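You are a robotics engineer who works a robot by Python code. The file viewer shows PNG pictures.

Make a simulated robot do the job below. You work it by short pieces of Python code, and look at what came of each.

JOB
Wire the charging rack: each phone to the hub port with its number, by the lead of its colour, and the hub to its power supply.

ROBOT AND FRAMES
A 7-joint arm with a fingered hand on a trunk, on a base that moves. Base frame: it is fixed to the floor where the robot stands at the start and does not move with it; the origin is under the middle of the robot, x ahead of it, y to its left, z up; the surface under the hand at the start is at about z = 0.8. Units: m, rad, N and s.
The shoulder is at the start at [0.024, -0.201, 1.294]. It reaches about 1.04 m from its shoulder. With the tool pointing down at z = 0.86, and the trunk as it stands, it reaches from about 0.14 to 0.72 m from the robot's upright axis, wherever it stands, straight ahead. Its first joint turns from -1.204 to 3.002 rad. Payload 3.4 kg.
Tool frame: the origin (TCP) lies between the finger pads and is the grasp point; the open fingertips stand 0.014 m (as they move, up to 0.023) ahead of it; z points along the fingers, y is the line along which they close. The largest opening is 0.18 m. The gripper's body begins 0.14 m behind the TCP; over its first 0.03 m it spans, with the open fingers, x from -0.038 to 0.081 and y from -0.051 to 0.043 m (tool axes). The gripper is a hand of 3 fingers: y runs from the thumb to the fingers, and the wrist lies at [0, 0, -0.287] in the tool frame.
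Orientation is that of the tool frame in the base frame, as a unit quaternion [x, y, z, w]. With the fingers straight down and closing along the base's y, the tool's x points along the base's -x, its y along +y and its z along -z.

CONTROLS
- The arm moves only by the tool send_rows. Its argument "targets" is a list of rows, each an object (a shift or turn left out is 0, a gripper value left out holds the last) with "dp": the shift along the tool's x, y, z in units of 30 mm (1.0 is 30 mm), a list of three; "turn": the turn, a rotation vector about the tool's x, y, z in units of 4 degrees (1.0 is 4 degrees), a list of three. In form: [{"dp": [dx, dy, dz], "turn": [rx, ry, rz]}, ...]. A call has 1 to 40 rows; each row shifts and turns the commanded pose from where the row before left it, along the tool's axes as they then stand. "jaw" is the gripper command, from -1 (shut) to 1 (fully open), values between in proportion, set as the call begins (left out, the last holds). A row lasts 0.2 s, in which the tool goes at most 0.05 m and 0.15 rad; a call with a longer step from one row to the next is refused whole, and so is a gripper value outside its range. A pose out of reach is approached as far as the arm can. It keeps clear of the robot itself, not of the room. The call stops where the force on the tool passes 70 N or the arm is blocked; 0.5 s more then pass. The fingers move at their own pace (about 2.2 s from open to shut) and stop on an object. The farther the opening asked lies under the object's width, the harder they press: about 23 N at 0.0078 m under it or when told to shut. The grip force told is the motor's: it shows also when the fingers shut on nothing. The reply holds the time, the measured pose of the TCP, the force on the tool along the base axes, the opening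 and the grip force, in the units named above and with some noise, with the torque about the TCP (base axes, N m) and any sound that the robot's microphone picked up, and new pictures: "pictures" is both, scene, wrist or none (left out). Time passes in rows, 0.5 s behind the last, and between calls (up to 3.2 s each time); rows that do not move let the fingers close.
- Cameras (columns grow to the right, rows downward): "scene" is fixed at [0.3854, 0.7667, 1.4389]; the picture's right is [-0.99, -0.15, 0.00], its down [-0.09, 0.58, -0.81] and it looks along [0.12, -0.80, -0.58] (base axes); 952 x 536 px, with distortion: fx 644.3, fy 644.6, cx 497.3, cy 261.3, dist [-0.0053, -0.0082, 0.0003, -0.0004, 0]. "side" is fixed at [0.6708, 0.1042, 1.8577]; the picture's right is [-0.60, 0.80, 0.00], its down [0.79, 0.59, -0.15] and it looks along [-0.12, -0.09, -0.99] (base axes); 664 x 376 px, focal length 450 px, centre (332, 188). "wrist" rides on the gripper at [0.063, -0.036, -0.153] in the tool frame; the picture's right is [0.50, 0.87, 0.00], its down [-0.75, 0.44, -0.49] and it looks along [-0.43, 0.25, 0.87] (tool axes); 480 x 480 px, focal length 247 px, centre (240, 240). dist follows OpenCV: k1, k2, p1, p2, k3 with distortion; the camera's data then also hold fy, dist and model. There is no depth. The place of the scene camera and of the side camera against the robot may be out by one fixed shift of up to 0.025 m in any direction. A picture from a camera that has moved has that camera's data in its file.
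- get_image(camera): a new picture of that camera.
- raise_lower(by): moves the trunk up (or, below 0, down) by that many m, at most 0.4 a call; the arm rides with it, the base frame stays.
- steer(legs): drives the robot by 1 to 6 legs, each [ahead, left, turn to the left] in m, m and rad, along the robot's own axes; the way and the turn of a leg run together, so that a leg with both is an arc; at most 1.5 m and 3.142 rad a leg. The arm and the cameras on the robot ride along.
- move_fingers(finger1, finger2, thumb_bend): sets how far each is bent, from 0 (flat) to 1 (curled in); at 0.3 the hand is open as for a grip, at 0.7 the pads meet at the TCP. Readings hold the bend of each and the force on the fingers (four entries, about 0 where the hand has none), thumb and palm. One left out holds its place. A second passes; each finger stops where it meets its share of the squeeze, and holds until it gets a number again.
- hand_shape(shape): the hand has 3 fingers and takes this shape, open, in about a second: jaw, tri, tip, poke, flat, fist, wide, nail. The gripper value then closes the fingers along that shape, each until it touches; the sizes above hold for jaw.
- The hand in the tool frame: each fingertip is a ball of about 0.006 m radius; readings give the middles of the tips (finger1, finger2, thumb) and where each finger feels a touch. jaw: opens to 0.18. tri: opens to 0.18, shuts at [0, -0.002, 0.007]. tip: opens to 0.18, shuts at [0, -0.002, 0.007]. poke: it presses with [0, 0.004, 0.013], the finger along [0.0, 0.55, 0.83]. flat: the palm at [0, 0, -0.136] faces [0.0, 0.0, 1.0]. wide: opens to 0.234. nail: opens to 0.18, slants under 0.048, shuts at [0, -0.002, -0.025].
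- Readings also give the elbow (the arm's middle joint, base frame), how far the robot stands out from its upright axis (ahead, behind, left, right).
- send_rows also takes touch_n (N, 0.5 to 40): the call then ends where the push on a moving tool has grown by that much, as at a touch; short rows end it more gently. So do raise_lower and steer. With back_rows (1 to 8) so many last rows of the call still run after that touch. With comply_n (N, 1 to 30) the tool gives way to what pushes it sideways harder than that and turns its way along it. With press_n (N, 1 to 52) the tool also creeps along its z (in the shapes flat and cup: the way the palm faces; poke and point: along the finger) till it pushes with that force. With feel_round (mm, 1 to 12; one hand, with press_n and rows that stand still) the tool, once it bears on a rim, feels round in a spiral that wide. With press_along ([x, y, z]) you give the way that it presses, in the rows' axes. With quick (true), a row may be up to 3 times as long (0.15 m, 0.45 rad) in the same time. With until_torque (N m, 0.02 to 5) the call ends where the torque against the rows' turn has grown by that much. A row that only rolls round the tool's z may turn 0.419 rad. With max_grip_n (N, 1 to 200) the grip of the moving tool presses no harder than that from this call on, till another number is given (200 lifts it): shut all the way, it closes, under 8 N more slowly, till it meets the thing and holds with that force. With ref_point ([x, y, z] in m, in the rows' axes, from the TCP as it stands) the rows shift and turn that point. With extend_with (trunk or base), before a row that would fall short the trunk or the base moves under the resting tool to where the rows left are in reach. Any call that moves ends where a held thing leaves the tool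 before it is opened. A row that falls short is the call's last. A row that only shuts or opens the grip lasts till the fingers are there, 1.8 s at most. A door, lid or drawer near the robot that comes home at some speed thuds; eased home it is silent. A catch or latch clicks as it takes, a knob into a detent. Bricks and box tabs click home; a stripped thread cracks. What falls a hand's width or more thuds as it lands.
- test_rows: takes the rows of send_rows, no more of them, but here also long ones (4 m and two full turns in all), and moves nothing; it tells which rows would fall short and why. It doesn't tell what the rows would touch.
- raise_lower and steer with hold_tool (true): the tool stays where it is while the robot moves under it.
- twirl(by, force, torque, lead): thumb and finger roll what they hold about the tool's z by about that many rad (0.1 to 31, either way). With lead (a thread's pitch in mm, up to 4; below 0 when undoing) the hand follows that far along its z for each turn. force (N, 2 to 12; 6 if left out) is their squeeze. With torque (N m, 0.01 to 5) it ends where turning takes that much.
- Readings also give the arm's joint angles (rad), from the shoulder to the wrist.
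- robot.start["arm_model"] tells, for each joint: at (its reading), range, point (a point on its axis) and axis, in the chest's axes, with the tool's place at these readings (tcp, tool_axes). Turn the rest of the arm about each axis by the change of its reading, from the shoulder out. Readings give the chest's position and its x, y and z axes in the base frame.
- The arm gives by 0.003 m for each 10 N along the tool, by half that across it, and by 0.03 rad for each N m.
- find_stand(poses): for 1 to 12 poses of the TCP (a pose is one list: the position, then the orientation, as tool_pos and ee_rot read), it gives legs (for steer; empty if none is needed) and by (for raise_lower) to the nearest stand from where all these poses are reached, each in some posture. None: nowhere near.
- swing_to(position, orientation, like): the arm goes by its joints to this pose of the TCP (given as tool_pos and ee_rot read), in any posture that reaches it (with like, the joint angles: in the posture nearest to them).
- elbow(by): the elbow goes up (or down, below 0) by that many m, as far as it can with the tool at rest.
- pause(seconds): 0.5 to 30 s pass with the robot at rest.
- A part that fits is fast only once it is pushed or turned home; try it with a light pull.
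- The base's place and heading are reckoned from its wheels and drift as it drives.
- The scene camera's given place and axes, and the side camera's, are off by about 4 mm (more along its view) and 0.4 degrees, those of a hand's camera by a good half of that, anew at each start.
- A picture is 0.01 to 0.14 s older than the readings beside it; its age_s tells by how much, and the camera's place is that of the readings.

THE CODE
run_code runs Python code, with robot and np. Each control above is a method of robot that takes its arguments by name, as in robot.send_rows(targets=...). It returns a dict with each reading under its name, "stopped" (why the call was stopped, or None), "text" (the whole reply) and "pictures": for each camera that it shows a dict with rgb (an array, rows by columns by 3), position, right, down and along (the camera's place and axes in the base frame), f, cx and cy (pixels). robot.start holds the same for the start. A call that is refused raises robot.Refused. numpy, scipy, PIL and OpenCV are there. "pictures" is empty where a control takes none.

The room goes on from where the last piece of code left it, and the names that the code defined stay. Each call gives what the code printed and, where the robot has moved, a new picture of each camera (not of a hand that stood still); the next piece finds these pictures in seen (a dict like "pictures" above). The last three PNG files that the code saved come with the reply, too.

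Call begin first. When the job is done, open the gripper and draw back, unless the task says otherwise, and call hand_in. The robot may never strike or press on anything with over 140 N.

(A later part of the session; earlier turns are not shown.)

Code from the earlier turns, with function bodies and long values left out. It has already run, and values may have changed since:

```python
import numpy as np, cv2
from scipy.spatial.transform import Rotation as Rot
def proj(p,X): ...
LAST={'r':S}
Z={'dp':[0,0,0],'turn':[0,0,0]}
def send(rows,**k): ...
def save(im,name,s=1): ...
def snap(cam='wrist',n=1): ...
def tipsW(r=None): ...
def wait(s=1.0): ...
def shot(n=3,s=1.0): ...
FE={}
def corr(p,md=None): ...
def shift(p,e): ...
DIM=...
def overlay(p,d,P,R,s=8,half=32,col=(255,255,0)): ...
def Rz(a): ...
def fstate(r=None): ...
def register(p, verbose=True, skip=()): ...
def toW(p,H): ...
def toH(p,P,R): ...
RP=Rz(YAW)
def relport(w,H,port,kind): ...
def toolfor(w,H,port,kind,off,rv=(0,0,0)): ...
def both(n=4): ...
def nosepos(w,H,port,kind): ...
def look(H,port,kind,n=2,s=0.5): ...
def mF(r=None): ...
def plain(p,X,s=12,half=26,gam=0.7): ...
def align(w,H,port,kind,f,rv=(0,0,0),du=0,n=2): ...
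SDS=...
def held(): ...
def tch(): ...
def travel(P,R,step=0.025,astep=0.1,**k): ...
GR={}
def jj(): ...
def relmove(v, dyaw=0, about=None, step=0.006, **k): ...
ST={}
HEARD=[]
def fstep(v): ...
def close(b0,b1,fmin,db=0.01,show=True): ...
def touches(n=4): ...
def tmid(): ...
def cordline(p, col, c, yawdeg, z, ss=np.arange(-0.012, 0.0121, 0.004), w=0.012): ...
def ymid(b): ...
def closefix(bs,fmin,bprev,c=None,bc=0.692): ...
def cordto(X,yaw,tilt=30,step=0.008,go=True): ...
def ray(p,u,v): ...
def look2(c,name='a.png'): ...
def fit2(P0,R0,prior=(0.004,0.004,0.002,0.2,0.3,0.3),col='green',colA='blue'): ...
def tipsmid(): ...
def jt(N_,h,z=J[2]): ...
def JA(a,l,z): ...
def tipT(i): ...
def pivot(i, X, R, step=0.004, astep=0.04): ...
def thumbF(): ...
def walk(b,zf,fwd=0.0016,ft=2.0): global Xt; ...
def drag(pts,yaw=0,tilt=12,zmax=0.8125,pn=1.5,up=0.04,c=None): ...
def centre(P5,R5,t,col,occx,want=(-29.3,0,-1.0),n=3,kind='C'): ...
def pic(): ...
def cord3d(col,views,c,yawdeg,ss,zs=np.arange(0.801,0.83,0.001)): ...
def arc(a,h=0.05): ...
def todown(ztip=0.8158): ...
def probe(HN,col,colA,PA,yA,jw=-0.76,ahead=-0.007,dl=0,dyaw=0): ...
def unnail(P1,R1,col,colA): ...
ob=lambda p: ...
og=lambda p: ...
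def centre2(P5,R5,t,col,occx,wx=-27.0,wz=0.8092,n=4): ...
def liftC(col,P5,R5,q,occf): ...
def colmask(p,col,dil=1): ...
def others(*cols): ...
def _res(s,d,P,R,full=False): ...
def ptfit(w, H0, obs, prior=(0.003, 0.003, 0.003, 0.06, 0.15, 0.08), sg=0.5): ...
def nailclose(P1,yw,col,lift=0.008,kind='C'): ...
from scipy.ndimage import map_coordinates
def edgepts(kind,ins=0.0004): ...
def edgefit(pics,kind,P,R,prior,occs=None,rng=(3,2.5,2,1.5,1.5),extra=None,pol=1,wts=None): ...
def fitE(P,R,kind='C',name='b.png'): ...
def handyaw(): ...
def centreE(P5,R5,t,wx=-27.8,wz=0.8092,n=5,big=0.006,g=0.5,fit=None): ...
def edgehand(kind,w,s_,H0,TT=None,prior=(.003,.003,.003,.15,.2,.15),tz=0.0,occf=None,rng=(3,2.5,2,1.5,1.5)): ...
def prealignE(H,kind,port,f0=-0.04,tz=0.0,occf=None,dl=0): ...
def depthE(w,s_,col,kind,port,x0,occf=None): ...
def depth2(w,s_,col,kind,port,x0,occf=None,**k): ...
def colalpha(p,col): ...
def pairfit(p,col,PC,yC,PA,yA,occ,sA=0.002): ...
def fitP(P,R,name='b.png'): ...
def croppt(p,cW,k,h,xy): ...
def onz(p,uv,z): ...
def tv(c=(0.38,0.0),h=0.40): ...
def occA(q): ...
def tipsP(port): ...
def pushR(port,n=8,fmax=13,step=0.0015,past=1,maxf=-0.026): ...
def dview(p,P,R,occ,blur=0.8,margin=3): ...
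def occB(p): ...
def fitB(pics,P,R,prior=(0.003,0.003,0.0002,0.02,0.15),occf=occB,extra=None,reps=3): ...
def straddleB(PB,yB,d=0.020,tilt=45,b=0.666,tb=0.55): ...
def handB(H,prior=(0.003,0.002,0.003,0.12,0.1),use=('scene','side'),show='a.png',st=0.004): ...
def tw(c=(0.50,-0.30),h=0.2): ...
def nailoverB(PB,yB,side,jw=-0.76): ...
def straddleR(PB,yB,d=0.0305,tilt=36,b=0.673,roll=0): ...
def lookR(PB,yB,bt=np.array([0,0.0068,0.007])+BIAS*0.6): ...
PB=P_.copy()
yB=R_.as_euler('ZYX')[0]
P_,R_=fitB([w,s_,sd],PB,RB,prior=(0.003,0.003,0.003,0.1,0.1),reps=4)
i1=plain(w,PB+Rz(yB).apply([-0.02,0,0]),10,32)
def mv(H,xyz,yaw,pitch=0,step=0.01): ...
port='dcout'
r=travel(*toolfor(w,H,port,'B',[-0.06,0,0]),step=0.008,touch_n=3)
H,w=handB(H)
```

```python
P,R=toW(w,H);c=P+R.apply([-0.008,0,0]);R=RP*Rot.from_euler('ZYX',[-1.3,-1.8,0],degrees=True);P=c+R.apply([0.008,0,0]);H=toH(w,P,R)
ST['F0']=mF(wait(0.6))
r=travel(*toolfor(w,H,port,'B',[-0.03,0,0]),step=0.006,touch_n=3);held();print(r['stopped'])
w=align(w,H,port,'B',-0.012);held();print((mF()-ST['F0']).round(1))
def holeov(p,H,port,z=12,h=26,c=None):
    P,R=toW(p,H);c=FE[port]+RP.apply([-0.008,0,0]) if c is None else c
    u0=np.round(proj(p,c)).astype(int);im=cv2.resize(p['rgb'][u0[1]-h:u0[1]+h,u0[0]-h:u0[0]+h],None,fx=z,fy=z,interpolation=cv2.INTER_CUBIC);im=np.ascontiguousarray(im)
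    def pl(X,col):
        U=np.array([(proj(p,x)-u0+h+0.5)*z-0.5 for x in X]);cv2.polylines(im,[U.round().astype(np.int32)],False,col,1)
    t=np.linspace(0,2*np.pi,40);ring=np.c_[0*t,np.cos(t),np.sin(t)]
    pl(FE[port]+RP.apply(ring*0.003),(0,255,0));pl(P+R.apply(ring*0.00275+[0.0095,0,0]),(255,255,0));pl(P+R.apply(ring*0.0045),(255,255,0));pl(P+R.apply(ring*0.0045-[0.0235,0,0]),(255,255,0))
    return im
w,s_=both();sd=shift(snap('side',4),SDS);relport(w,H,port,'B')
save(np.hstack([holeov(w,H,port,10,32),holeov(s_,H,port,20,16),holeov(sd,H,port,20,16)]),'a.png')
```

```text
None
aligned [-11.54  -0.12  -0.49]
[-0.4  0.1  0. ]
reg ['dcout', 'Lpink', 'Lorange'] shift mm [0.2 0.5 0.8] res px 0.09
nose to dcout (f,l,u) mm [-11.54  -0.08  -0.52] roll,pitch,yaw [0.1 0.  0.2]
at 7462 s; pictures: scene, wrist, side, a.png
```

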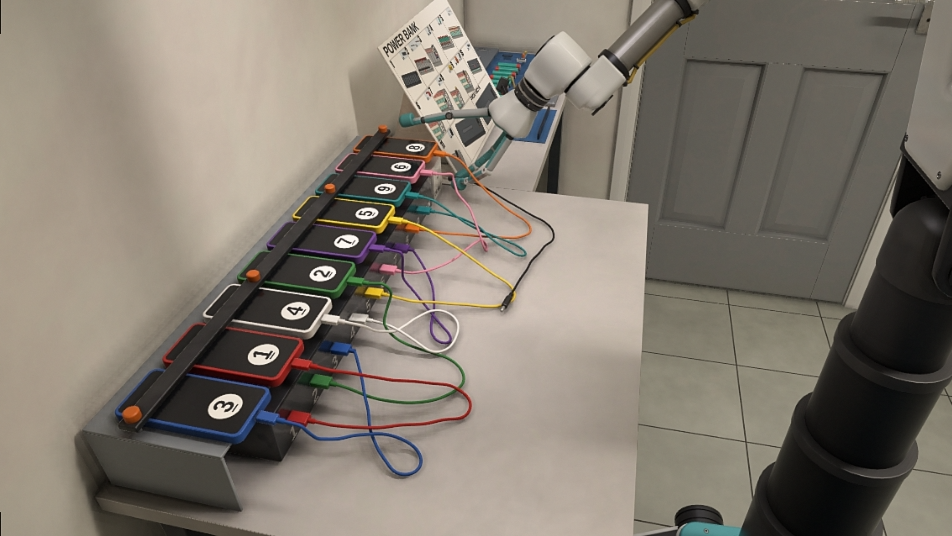

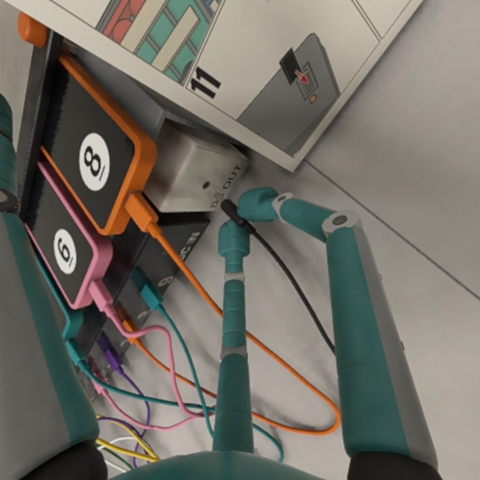

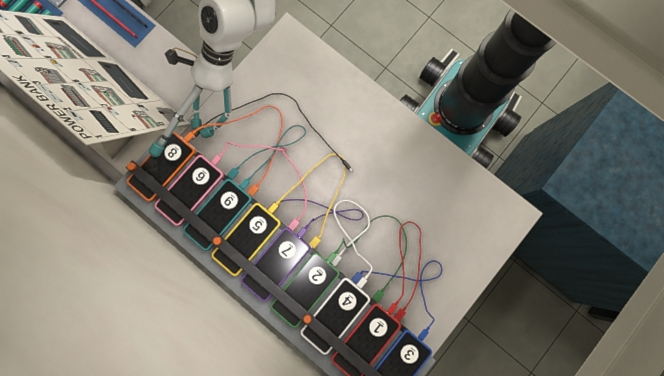

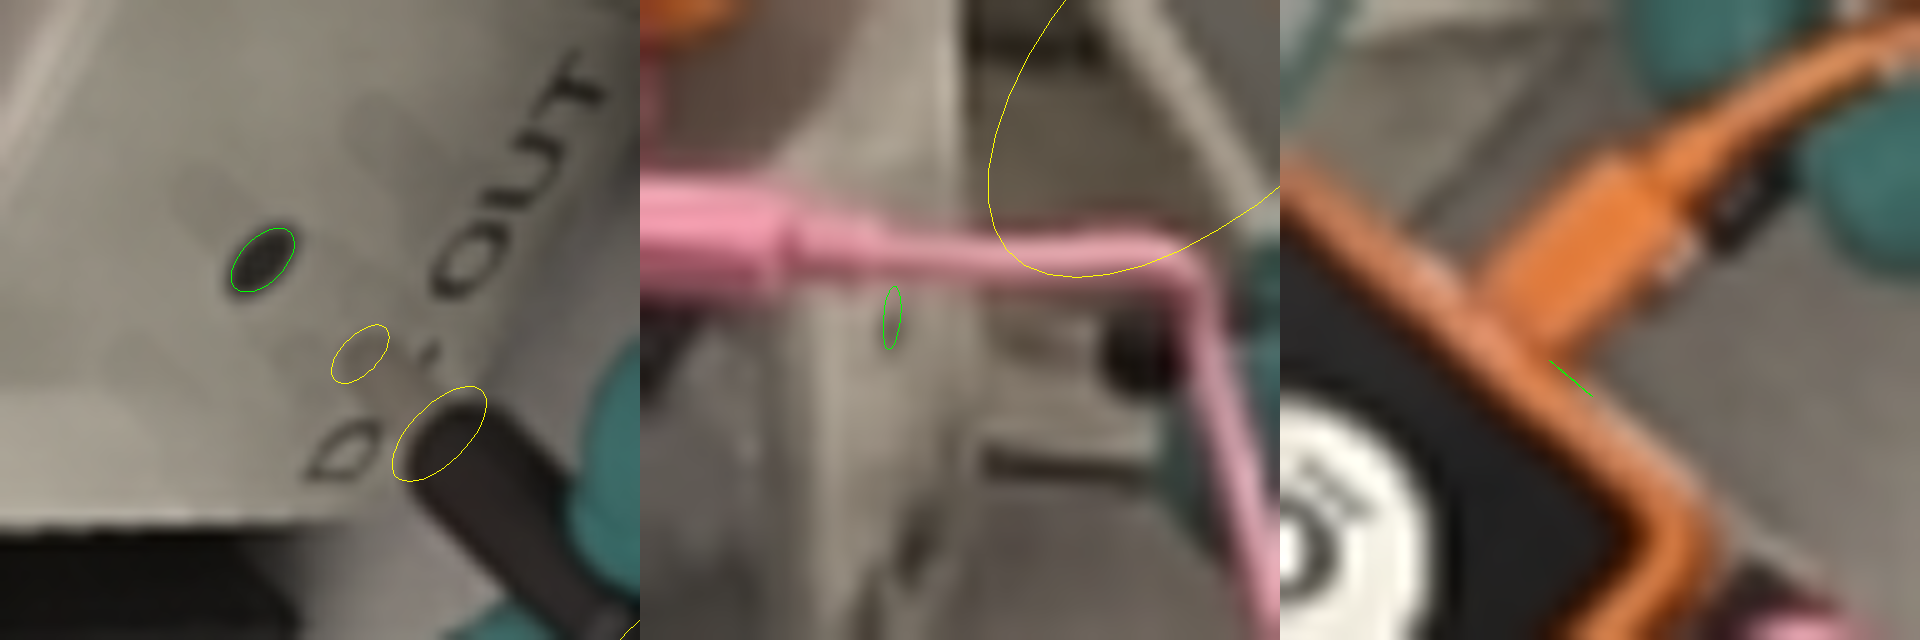

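```python
def holeov(p,P,R,port,z=12,h=26,c=None):
    c=FE[port]+RP.apply([-0.008,0,0]) if c is None else c
    u0=np.round(proj(p,c)).astype(int);im=cv2.resize(p['rgb'][u0[1]-h:u0[1]+h,u0[0]-h:u0[0]+h],None,fx=z,fy=z,interpolation=cv2.INTER_CUBIC);im=np.ascontiguousarray(im)
    def pl(X,col):
        U=np.array([(proj(p,x)-u0+h+0.5)*z-0.5 for x in X]);cv2.polylines(im,[U.round().astype(np.int32)],False,col,1)
    t=np.linspace(0,2*np.pi,40);ring=np.c_[0*t,np.cos(t),np.sin(t)]
    pl(FE[port]+RP.apply(ring*0.003),(0,255,0));pl(P+R.apply(ring*0.00275+[0.0095,0,0]),(255,255,0));pl(P+R.apply(ring*0.0045),(255,255,0));pl(P+R.apply(ring*0.0045-[0.0235,0,0]),(255,255,0))
    return im
w=align(w,H,port,'B',-0.003,n=3);held();ST['F0']=mF(wait(0.8));ST['n0']=len(HEARD)
ims=[holeov(w,*toW(w,H),port,16,20)]
for i in range(6):
    o=nosepos(w,H,port,'B');F=fstep(np.array([0.0015,-0.5*o[1] if abs(o[1])>0.0004 else 0,-0.5*o[2] if abs(o[2])>0.0004 else 0]))
    w,o=look(H,port,'B');print((o*1e3).round(2))
    if i==1: ims.append(holeov(w,*toW(w,H),port,16,20))
    if F[0]<-1.8: break
ims.append(holeov(w,*toW(w,H),port,16,20));save(np.hstack(ims),'a.png');print(HEARD[ST['n0']:])
```

```text
aligned [-3.34  0.17  0.3 ]
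  F [-0.2 -0.1  0. ] [7.3, 7.2]
[-2.86  0.98  1.06]
  F [-0.3 -0.7  0. ] [7.3, 7.3]
[-1.15  1.23  0.48]
  F [-0.4  0.1  0.1] [7.2, 7.3]
[-0.26  0.29 -0.06]
  F [-2.2  0.   0.2] [7.2, 7.4]
[1.24 0.04 0.9 ]
[]
at 7471 s; pictures: scene, wrist, side, a.png
```

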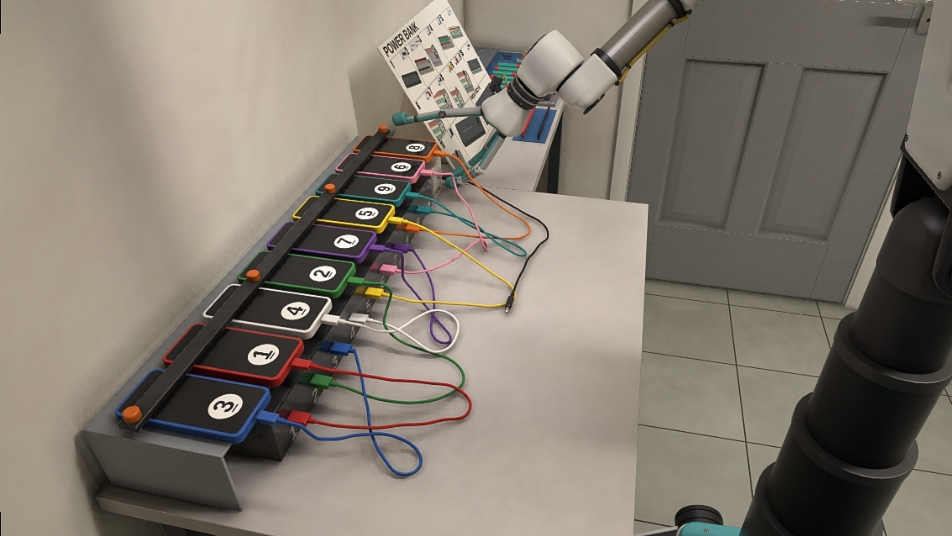

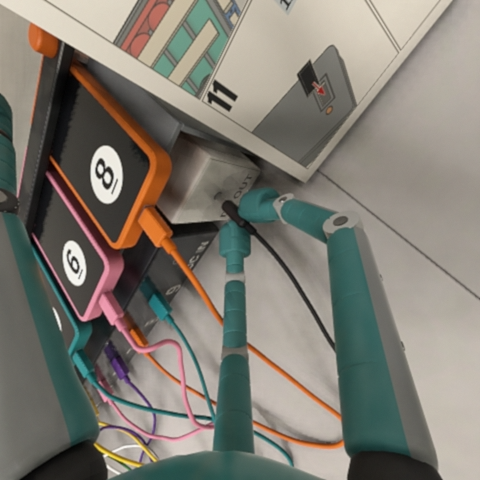

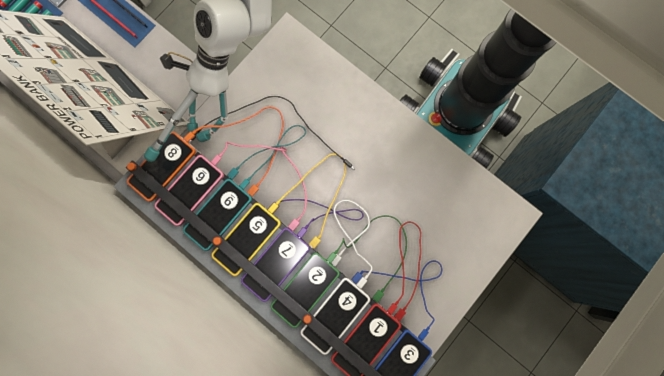

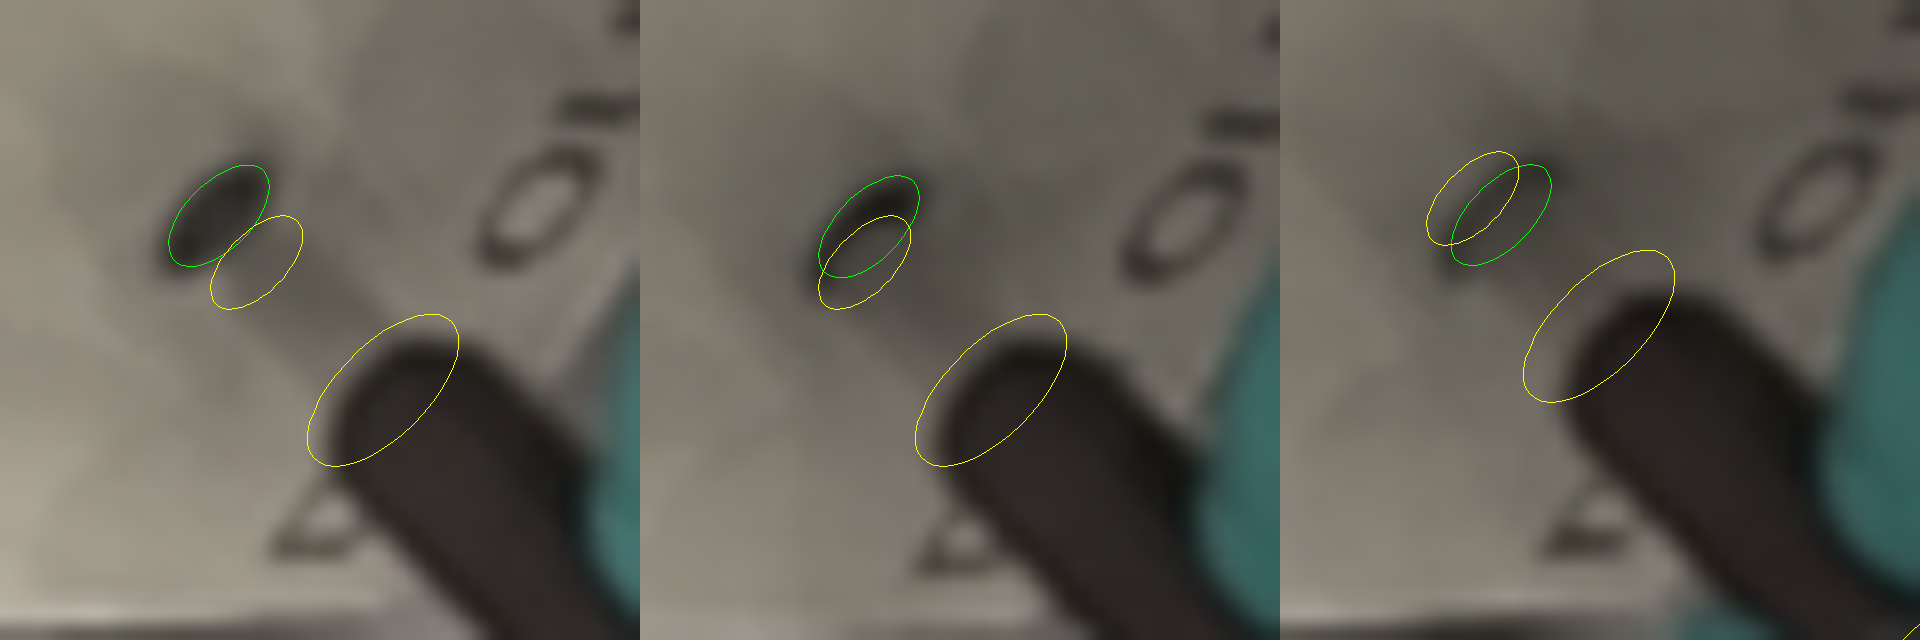

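```python
def enh(im,lo=15,hi=130): return np.clip((im.astype(float)-lo)/(hi-lo)*255,0,255).astype(np.uint8)
def zoomp(p,port,z=16,h=20): return enh(plain(p,FE[port]+RP.apply([-0.006,0,0]),z,h))
w=register(corr(shot(5,0.8)),False);ims=[zoomp(w,port)]
for i in range(2):
    F=fstep(np.array([0.0013,0,-0.0003]));w=register(corr(shot(4,0.6)),False);print((nosepos(w,H,port,'B')*1e3).round(2));ims.append(zoomp(w,port));fstate()
    if F[0]<-3.8: break
save(np.hstack(ims),'a.png')
```

```text
F [-2.6 -0.2  0.2] [7.4, 7.4]
[2.3  0.27 0.23]
tips [[7.6, 5.2, 8.1], [-8.3, 3.4, 8.4], [0.1, -137.4, -14.4]] f 7.4 7.4 0.0 g 7.0 w 0.1299 F [-3.01, 0.12, 0.09] z 0.8483
  F [-3.3  0.1  0.2] [7.3, 7.4]
[ 3.16  0.46 -0.52]
tips [[7.6, 5.2, 8.1], [-8.5, 3.8, 7.7], [0.1, -137.4, -14.4]] f 7.3 7.4 0.1 g 7.9 w 0.1301 F [-3.22, -0.26, -0.03] z 0.8478
at 7476 s; pictures: scene, wrist, side, a.png
```

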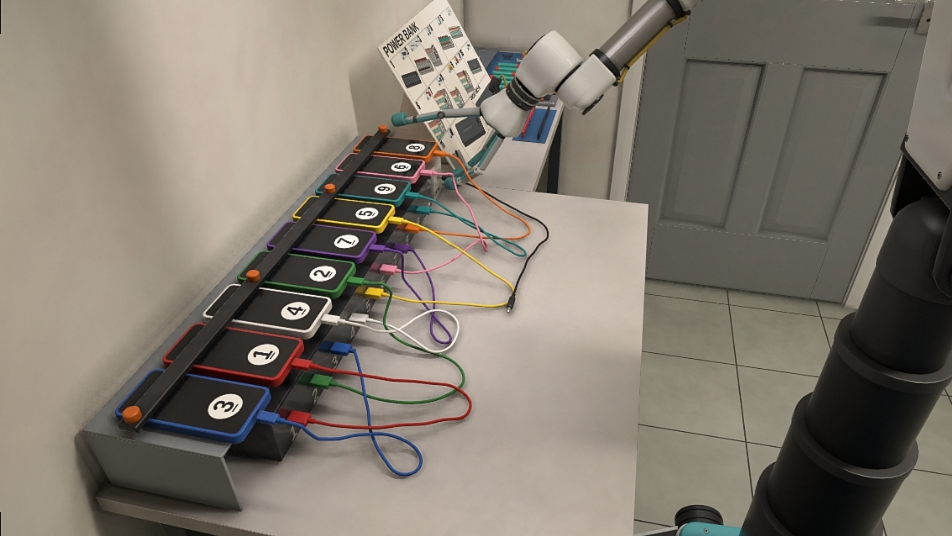

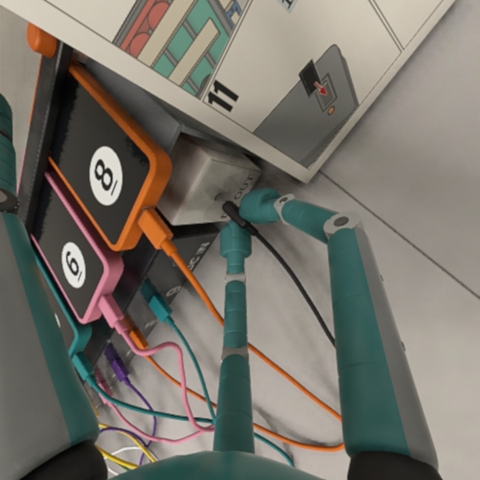

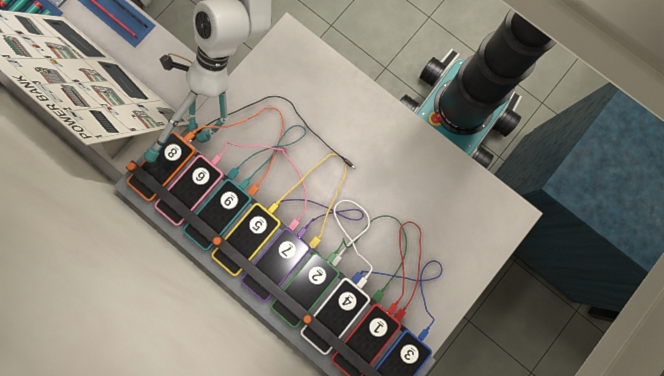

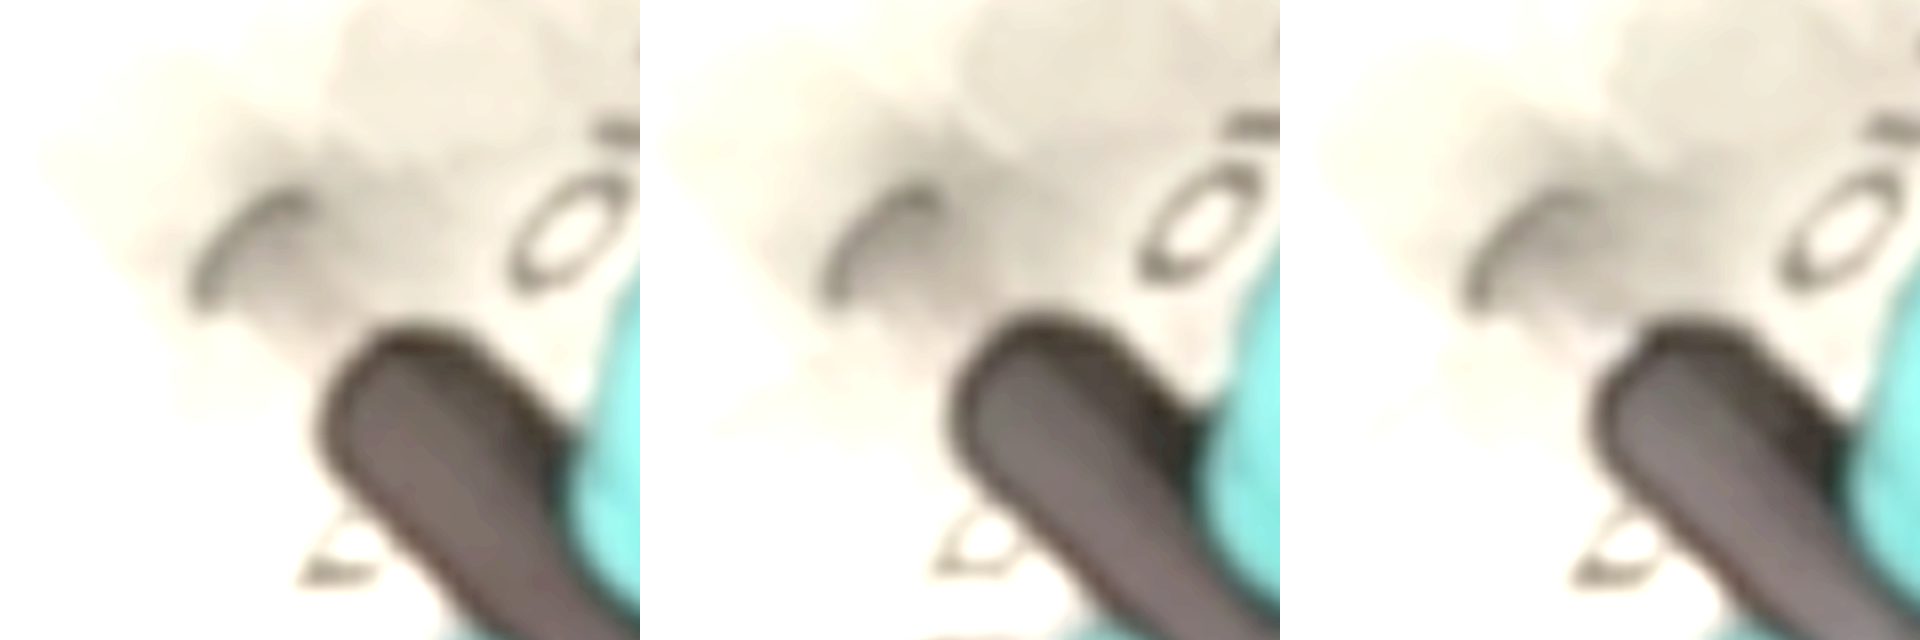

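```python
ims=[]
for i in range(3):
    F=fstep(np.array([0.0015,0,0]));w=register(corr(shot(3,0.6)),False);print((nosepos(w,H,port,'B')*1e3).round(2));ims.append(zoomp(w,port));fstate()
    if F[0]<-5.6: break
save(np.hstack(ims),'a.png');print(HEARD[ST['n0']:])
```

```text
F [-4.3 -0.1  0.2] [7.4, 7.6]
[ 4.14 -0.59  0.01]
tips [[7.6, 5.2, 8.1], [-8.4, 5.0, 9.2], [0.1, -137.4, -14.4]] f 7.4 7.5 0.0 g 6.9 w 0.1311 F [-4.15, 0.67, -0.24] z 0.8484
  F [-4.9 -0.2  0.2] [7.4, 7.6]
[ 5.57 -0.26  0.16]
tips [[7.0, 6.8, 8.8], [-8.3, 4.3, 8.6], [0.1, -137.4, -14.4]] f 7.4 7.6 0.0 g 7.3 w 0.1315 F [-4.8, 0.49, -0.12] z 0.8486
  F [-5.8 -0.1 -0.1] [7.4, 7.7]
[ 6.57 -0.21  0.29]
tips [[7.0, 6.8, 8.8], [-8.3, 4.3, 8.6], [0.1, -137.4, -14.4]] f 7.4 7.7 0.0 g 7.2 w 0.1316 F [-5.79, 0.31, -0.02] z 0.8477
[]
at 7481 s; pictures: scene, wrist, side, a.png
```

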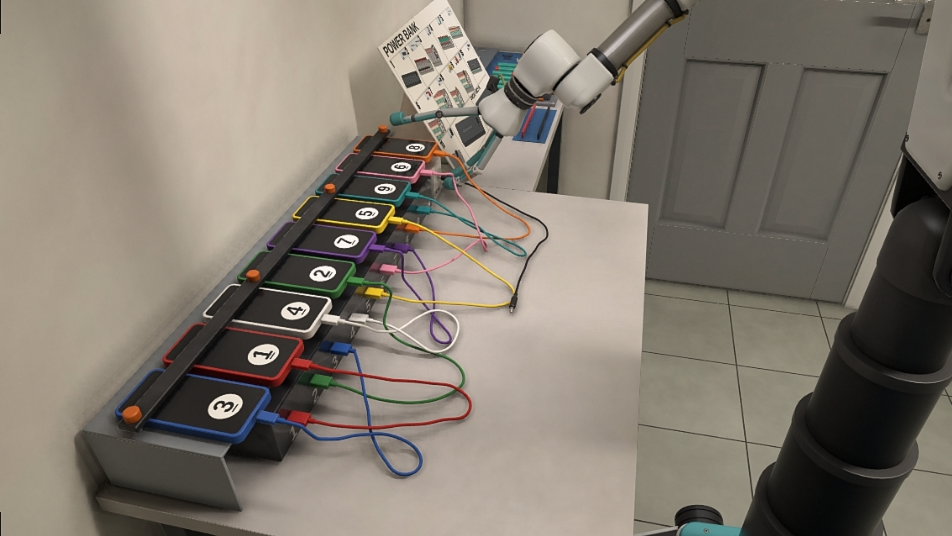

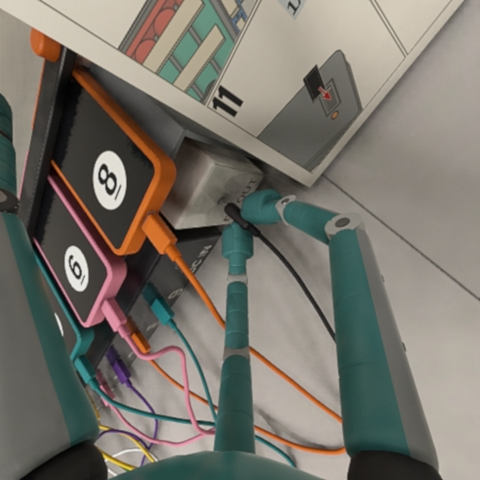

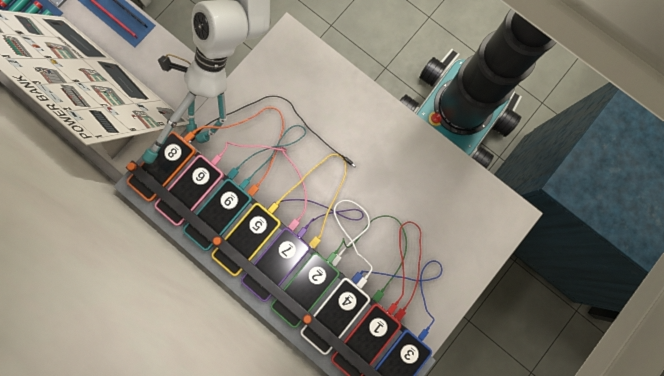

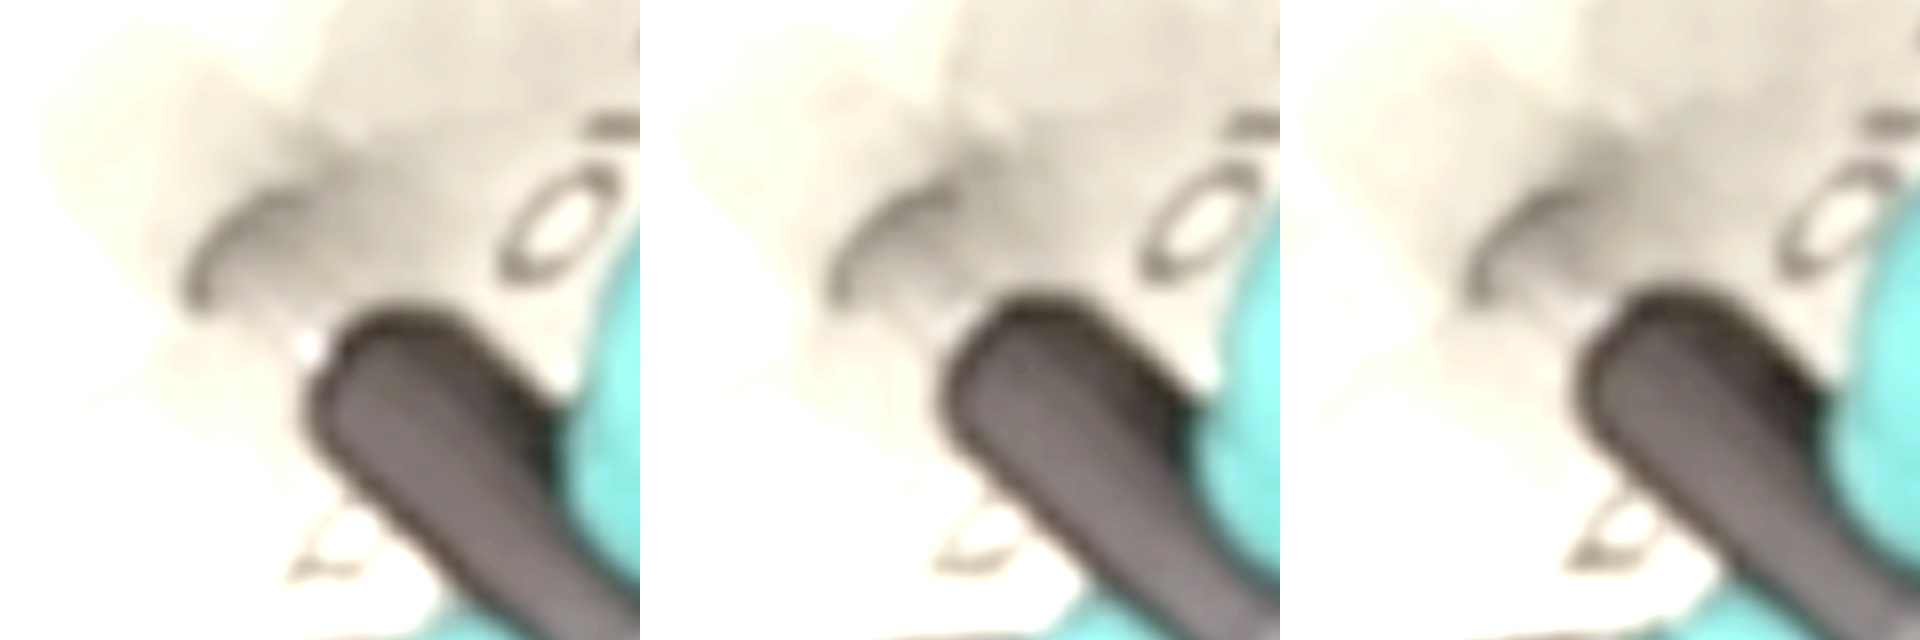

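```python
ims=[]
for i in range(3):
    F=fstep(np.array([0.0015,0,0]));w=register(corr(shot(3,0.6)),False);print((nosepos(w,H,port,'B')*1e3).round(2));ims.append(enh(plain(w,FE[port]+RP.apply([-0.012,0,0]),12,26),10,170));fstate()
    if F[0]<-8.5: break
save(np.hstack(ims),'a.png');print(HEARD[ST['n0']:]);tch()
```

```text
F [-7.3  0.2  0.5] [7.2, 8.1]
[ 7.48 -1.38 -0.11]
tips [[7.3, 6.6, 9.2], [-8.4, 6.0, 9.1], [0.1, -137.4, -14.4]] f 7.3 8.1 0.0 g 7.3 w 0.1323 F [-7.36, 0.99, 0.12] z 0.8476
  F [-4.6  0.2 -0.2] [3.8, 4.7]
[13.16 -0.42  0.97]
tips [[8.5, 3.7, 8.8], [-9.5, 4.9, 9.7], [0.1, -137.4, -14.4]] f 3.5 3.5 0.1 g 3.5 w 0.1297 F [-1.39, 0.03, -0.11] z 0.8492
  F [-1.7  0.2 -0.3] [8.8, 8.6]
[13.26 -0.67 -0.06]
tips [[7.8, 3.2, 8.3], [-8.2, 3.7, 7.7], [0.1, -137.4, -14.4]] f 8.8 8.3 0.1 g 8.6 w 0.1285 F [-2.2, 0.1, 0.02] z 0.8485
[]
   touch [[4.9, 4.2, 7.6], [-5.3, 3.8, 8.7]] below centre [0.1 0.8] tip z [0.8391 0.8389]
at 7489 s; pictures: scene, wrist, side, a.png
```

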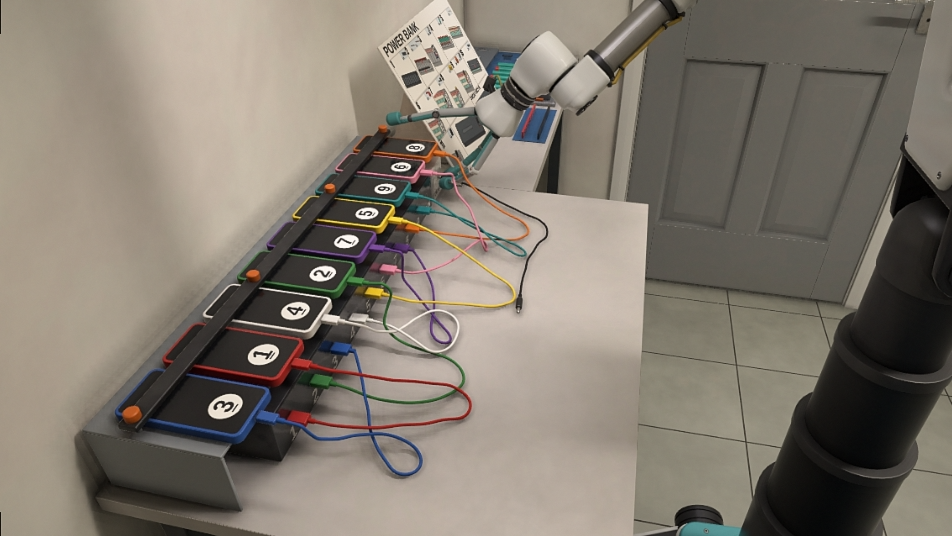

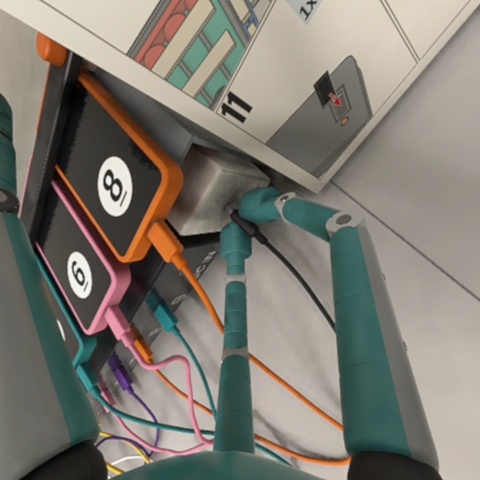

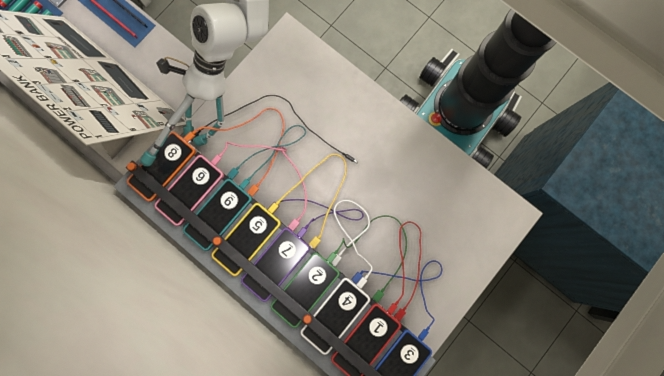

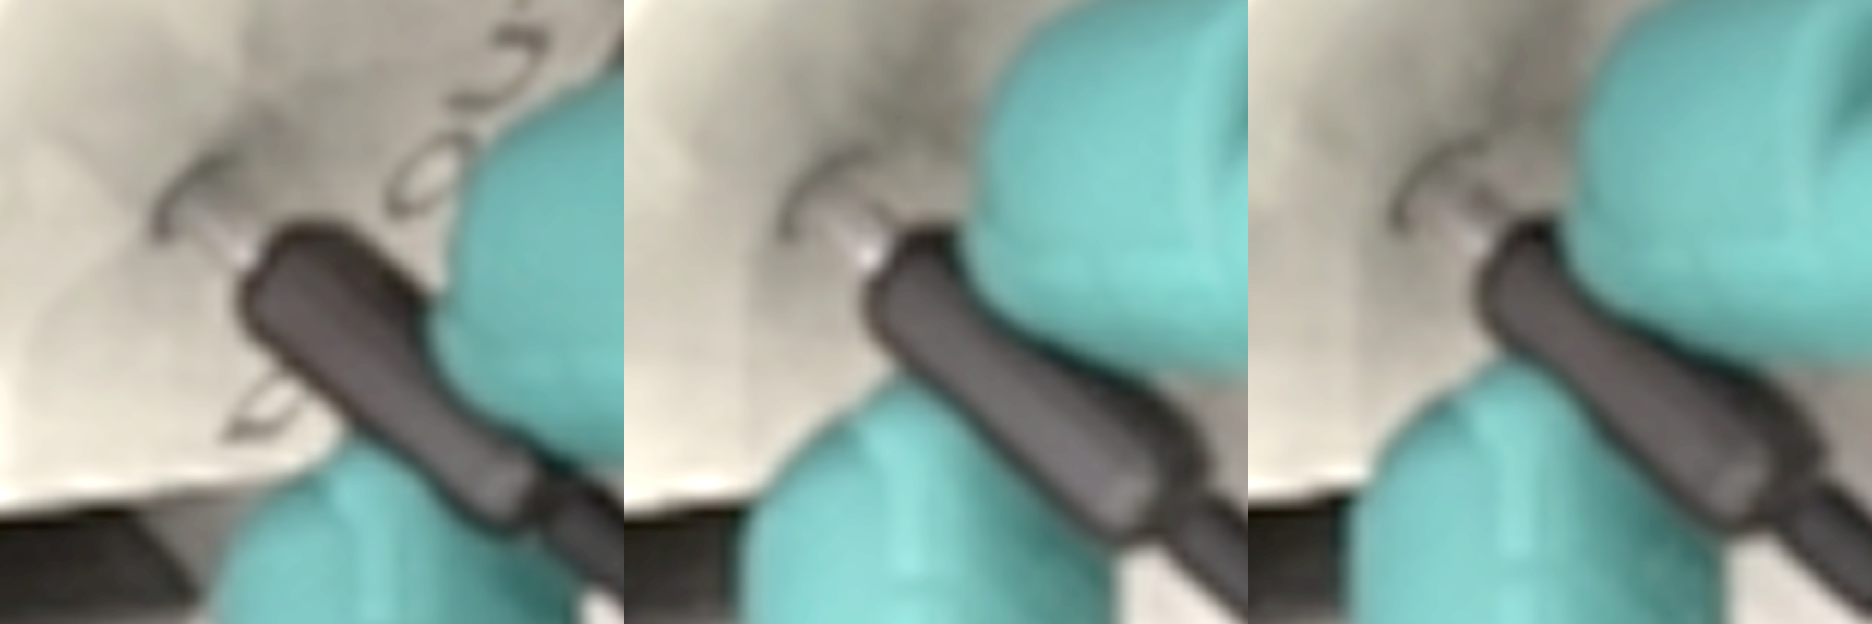

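```python
def inB(port,dep=0.002,ang=(0,0),use=('scene','side'),show='a.png',TTw=True):
    w,s_=both();sd=shift(snap('side',6),SDS);R=RP*Rot.from_euler('ZY',ang,degrees=True);P=FE[port]+RP.apply([dep,0,0])-R.apply([0.0095,0,0])
    TT=touches(3);Pt,Rt=w['tool'];TW=Pt+Rt.apply(TT)
    def extra(P,R):
        o=RP.inv().apply(P+R.apply([0.0095,0,0])-FE[port]);return np.r_[15*o[1]/0.0003,15*o[2]/0.0003]
    P,R=fitB([w]+[{'scene':s_,'side':sd}[k] for k in use],P,R,prior=(0.002,0.002,0.002,0.15,0.15),extra=extra,reps=4)
    H=toH(w,P,R);relport(w,H,port,'B');print('touch',(R.inv().apply(TW-P)*1e3).round(1).tolist(),'touch/port',(RP.inv().apply(TW-FE[port])*1e3).round(1).tolist())
    save(np.hstack([overlay(w,DIM['B'],P,R,10,32),overlay(s_,DIM['B'],P,R,20,16),overlay(sd,DIM['B'],P,R,20,16)]),show);return H,w
H,w=inB(port,use=())
```

```text
reg ['Lpink', 'Lorange'] shift mm [ 0.8  0.5 -0.6] res px 0.03
B [ 0.6606 -0.3153  0.8389] yaw,pitch [-0.9 -0.9] +- [0.4  0.35 0.53] [2.8 1.3] rms 6.7
nose to dcout (f,l,u) mm [2.12 0.17 0.01] roll,pitch,yaw [ 0.  -0.9  2.3]
touch [[-8.4, -5.9, 1.0], [-8.0, 4.2, -0.1]] touch/port [[-15.5, -6.4, 0.7], [-15.5, 3.7, -0.3]]
at 7491 s; pictures: scene, wrist, side, a.png
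```

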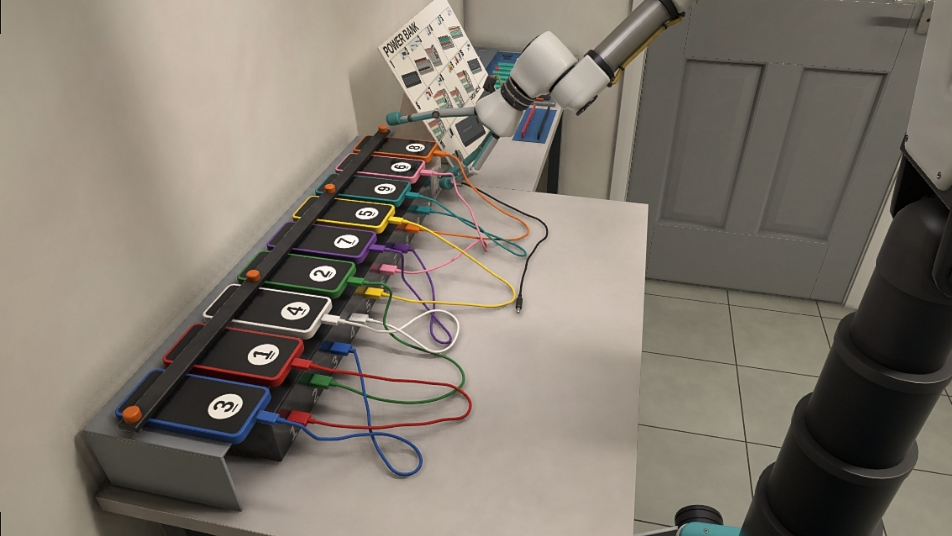

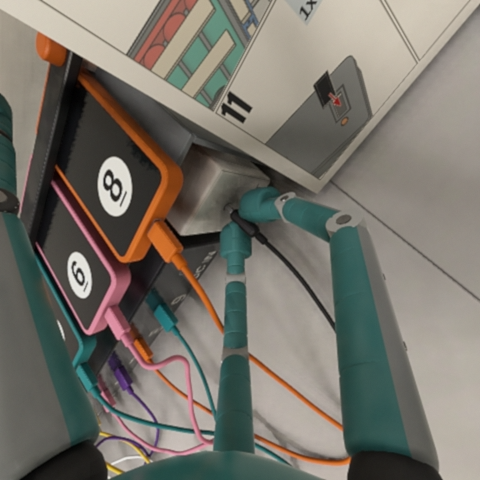

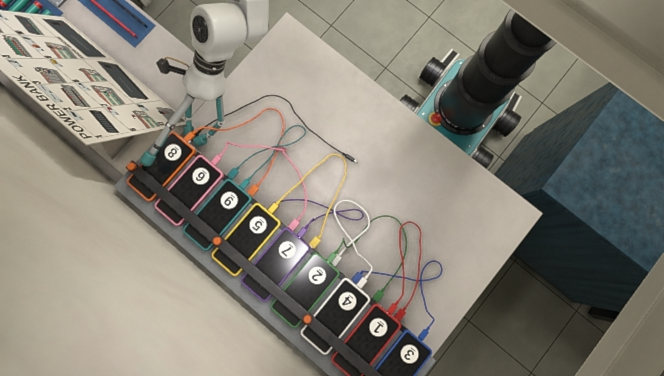

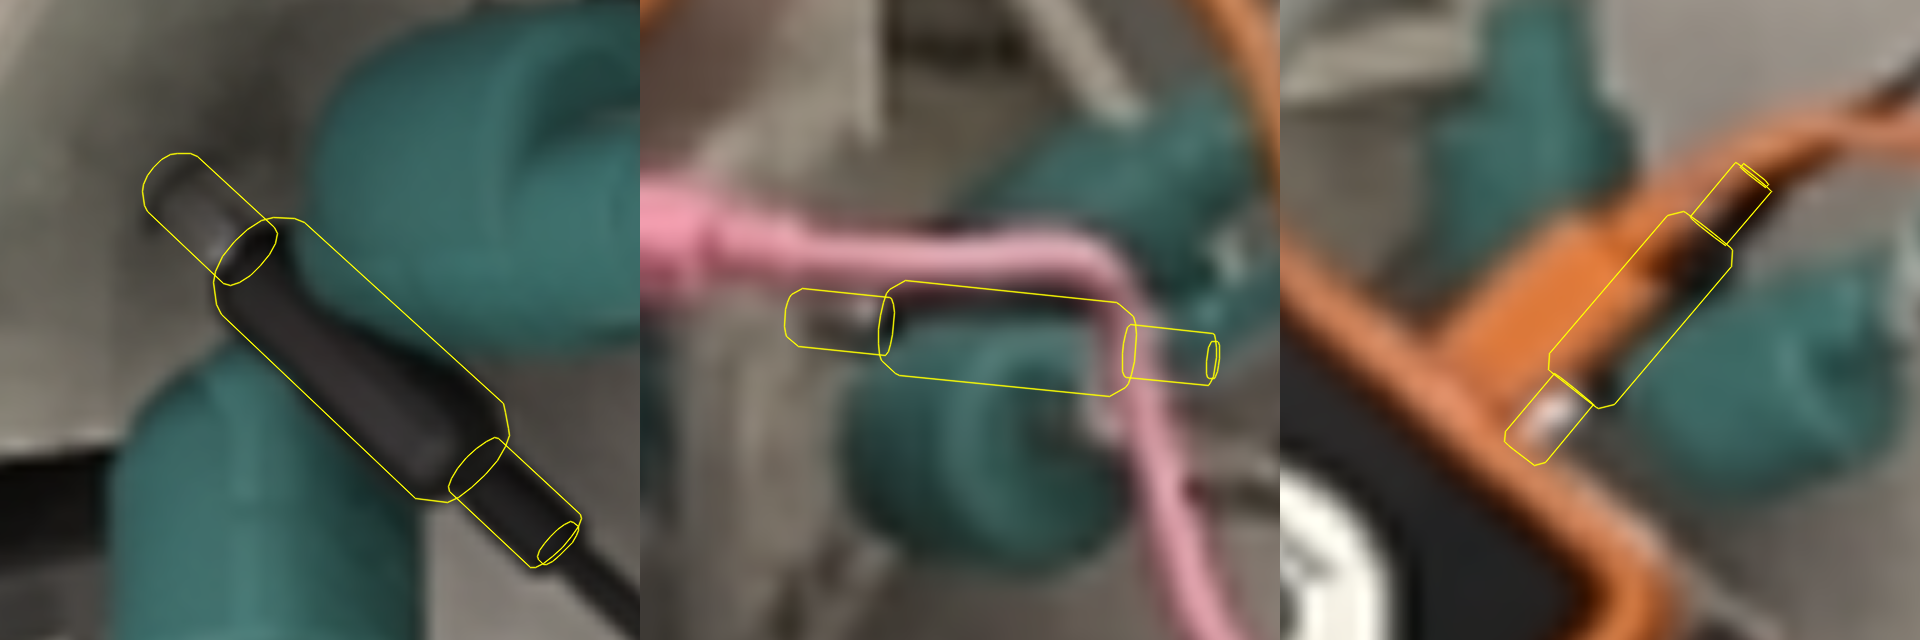

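```python
def gapB(port,n=3):
    w=register(corr(shot(n,0.6)),False)
    # profile along the top line of the plug, from the face backwards
    s=np.arange(0.002,-0.016,-0.0002);g=w['rgb'].astype(float).mean(2)
    d=FE[port]-w['position'];d=RP.inv().apply(d);d[0]=0;d/=np.linalg.norm(d)
    U=np.array([proj(w,FE[port]+RP.apply(np.array([x,0,0])-d*0.0045)) for x in s]);v=map_coordinates(g,[U[:,1],U[:,0]],order=1)
    return w,s,v
def depB(port,show=False):
    w,s,v=gapB(port);dv=np.convolve(v,[1,1,1,0,-1,-1,-1],'same');k=np.argmin(dv[8:-4])+8
    if show: print(v[::3].round(0))
    return w,s[k]+0.0095
ims=[]
w,d=depB(port,True);print('depth',round(d*1e3,1));ims.append(enh(plain(w,FE[port]+RP.apply([-0.012,0,0]),9,26),10,170))
for i in range(3):
    F=fstep(np.array([-0.0014,0,0]));w,d=depB(port);print('depth',round(d*1e3,1),(nosepos(w,H,port,'B')*1e3).round(2));ims.append(enh(plain(w,FE[port]+RP.apply([-0.012,0,0]),9,26),10,170))
    if F[0]>1.2: break
save(np.hstack(ims),'a.png')
```

```text
[74. 71. 67. 61. 53. 47. 49. 55. 60. 65. 68. 71. 74. 78. 83. 90. 79. 57. 35. 24. 29. 32. 33. 33. 33. 34. 35. 36. 36. 37.]
depth 1.3
  F [ 2.  -0.1  0.5] [8.4, 8.4]
depth 1.1 [ 0.8   0.19 -0.29]
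at 7494 s; pictures: scene, wrist, side, a.png
```

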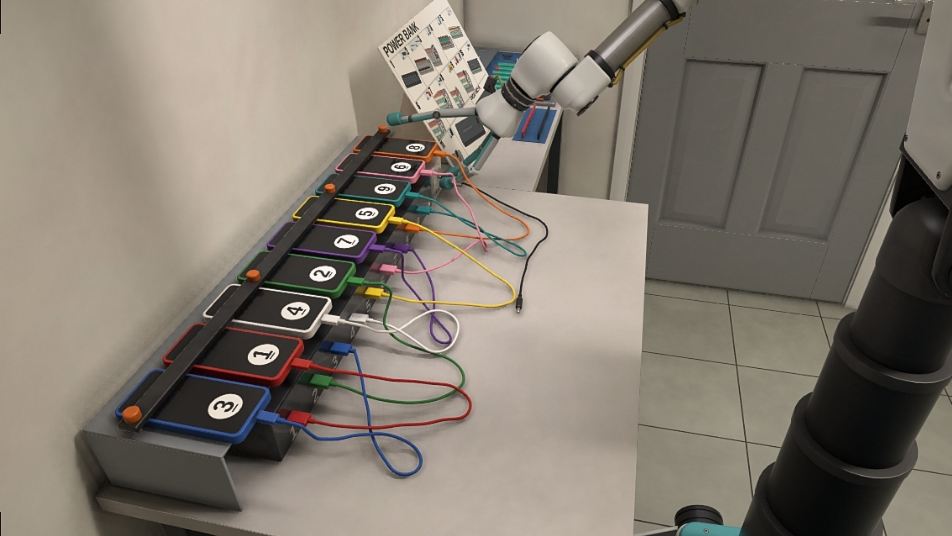

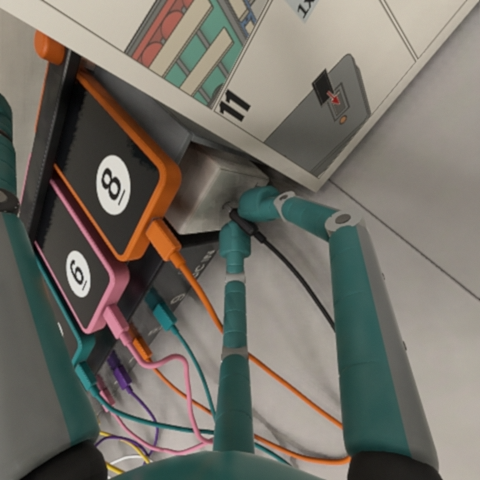

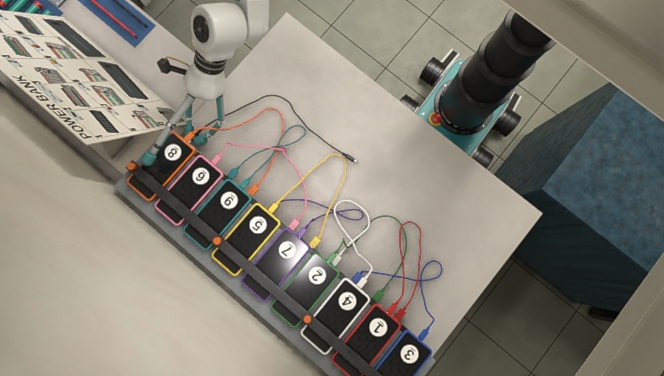

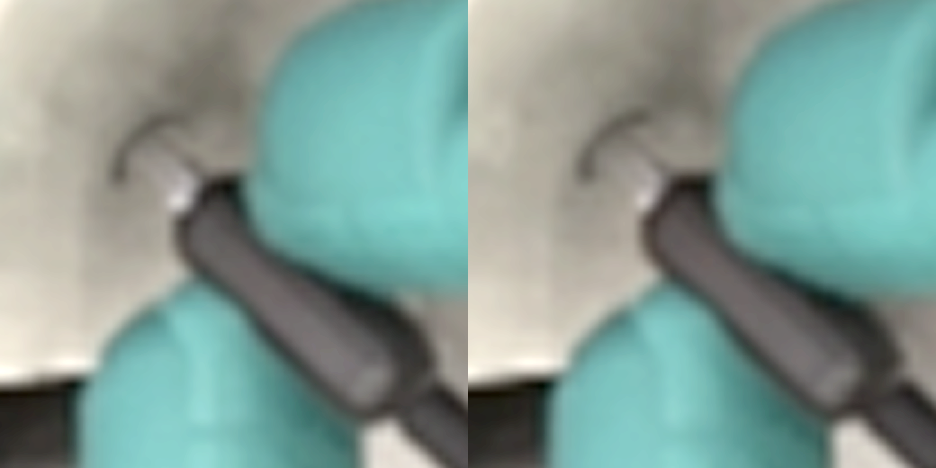

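```python
F=fstep(np.array([0.0012,0,0]))
send([Z],max_grip_n=42);close(0.712,0.712,1);fstate()
if min(LAST['r']['finger forces'][:2])<10: close(0.72,0.72,1);fstate()
F=mF(wait(0.6))-ST['F0'];print(F.round(1));tch()
w,d=depB(port);print('depth',round(d*1e3,1));save(enh(plain(w,FE[port]+RP.apply([-0.012,0,0]),12,26),10,170),'a.png')
```

```text
F [-0.6  0.1 -0.2] [8.4, 8.7]
0.712 [[8.5, 3.1, 6.8], [-7.9, 2.6, 6.8]] [10.9, 11.0] [0.69, 0.69] [0.8414 0.8416]
tips [[8.5, 3.1, 6.8], [-7.9, 2.6, 6.8], [0.1, -137.4, -14.4]] f 10.9 11.0 0.1 g 11.1 w 0.1284 F [-0.74, -0.17, -0.81] z 0.8486
[-0.6 -0.1 -0.6]
   touch [[4.9, 3.3, 6.7], [-4.6, 3.2, 6.8]] below centre [0.1 0.4] tip z [0.8414 0.8416]
depth 2.1
at 7499 s; pictures: scene, wrist, side, a.png
```

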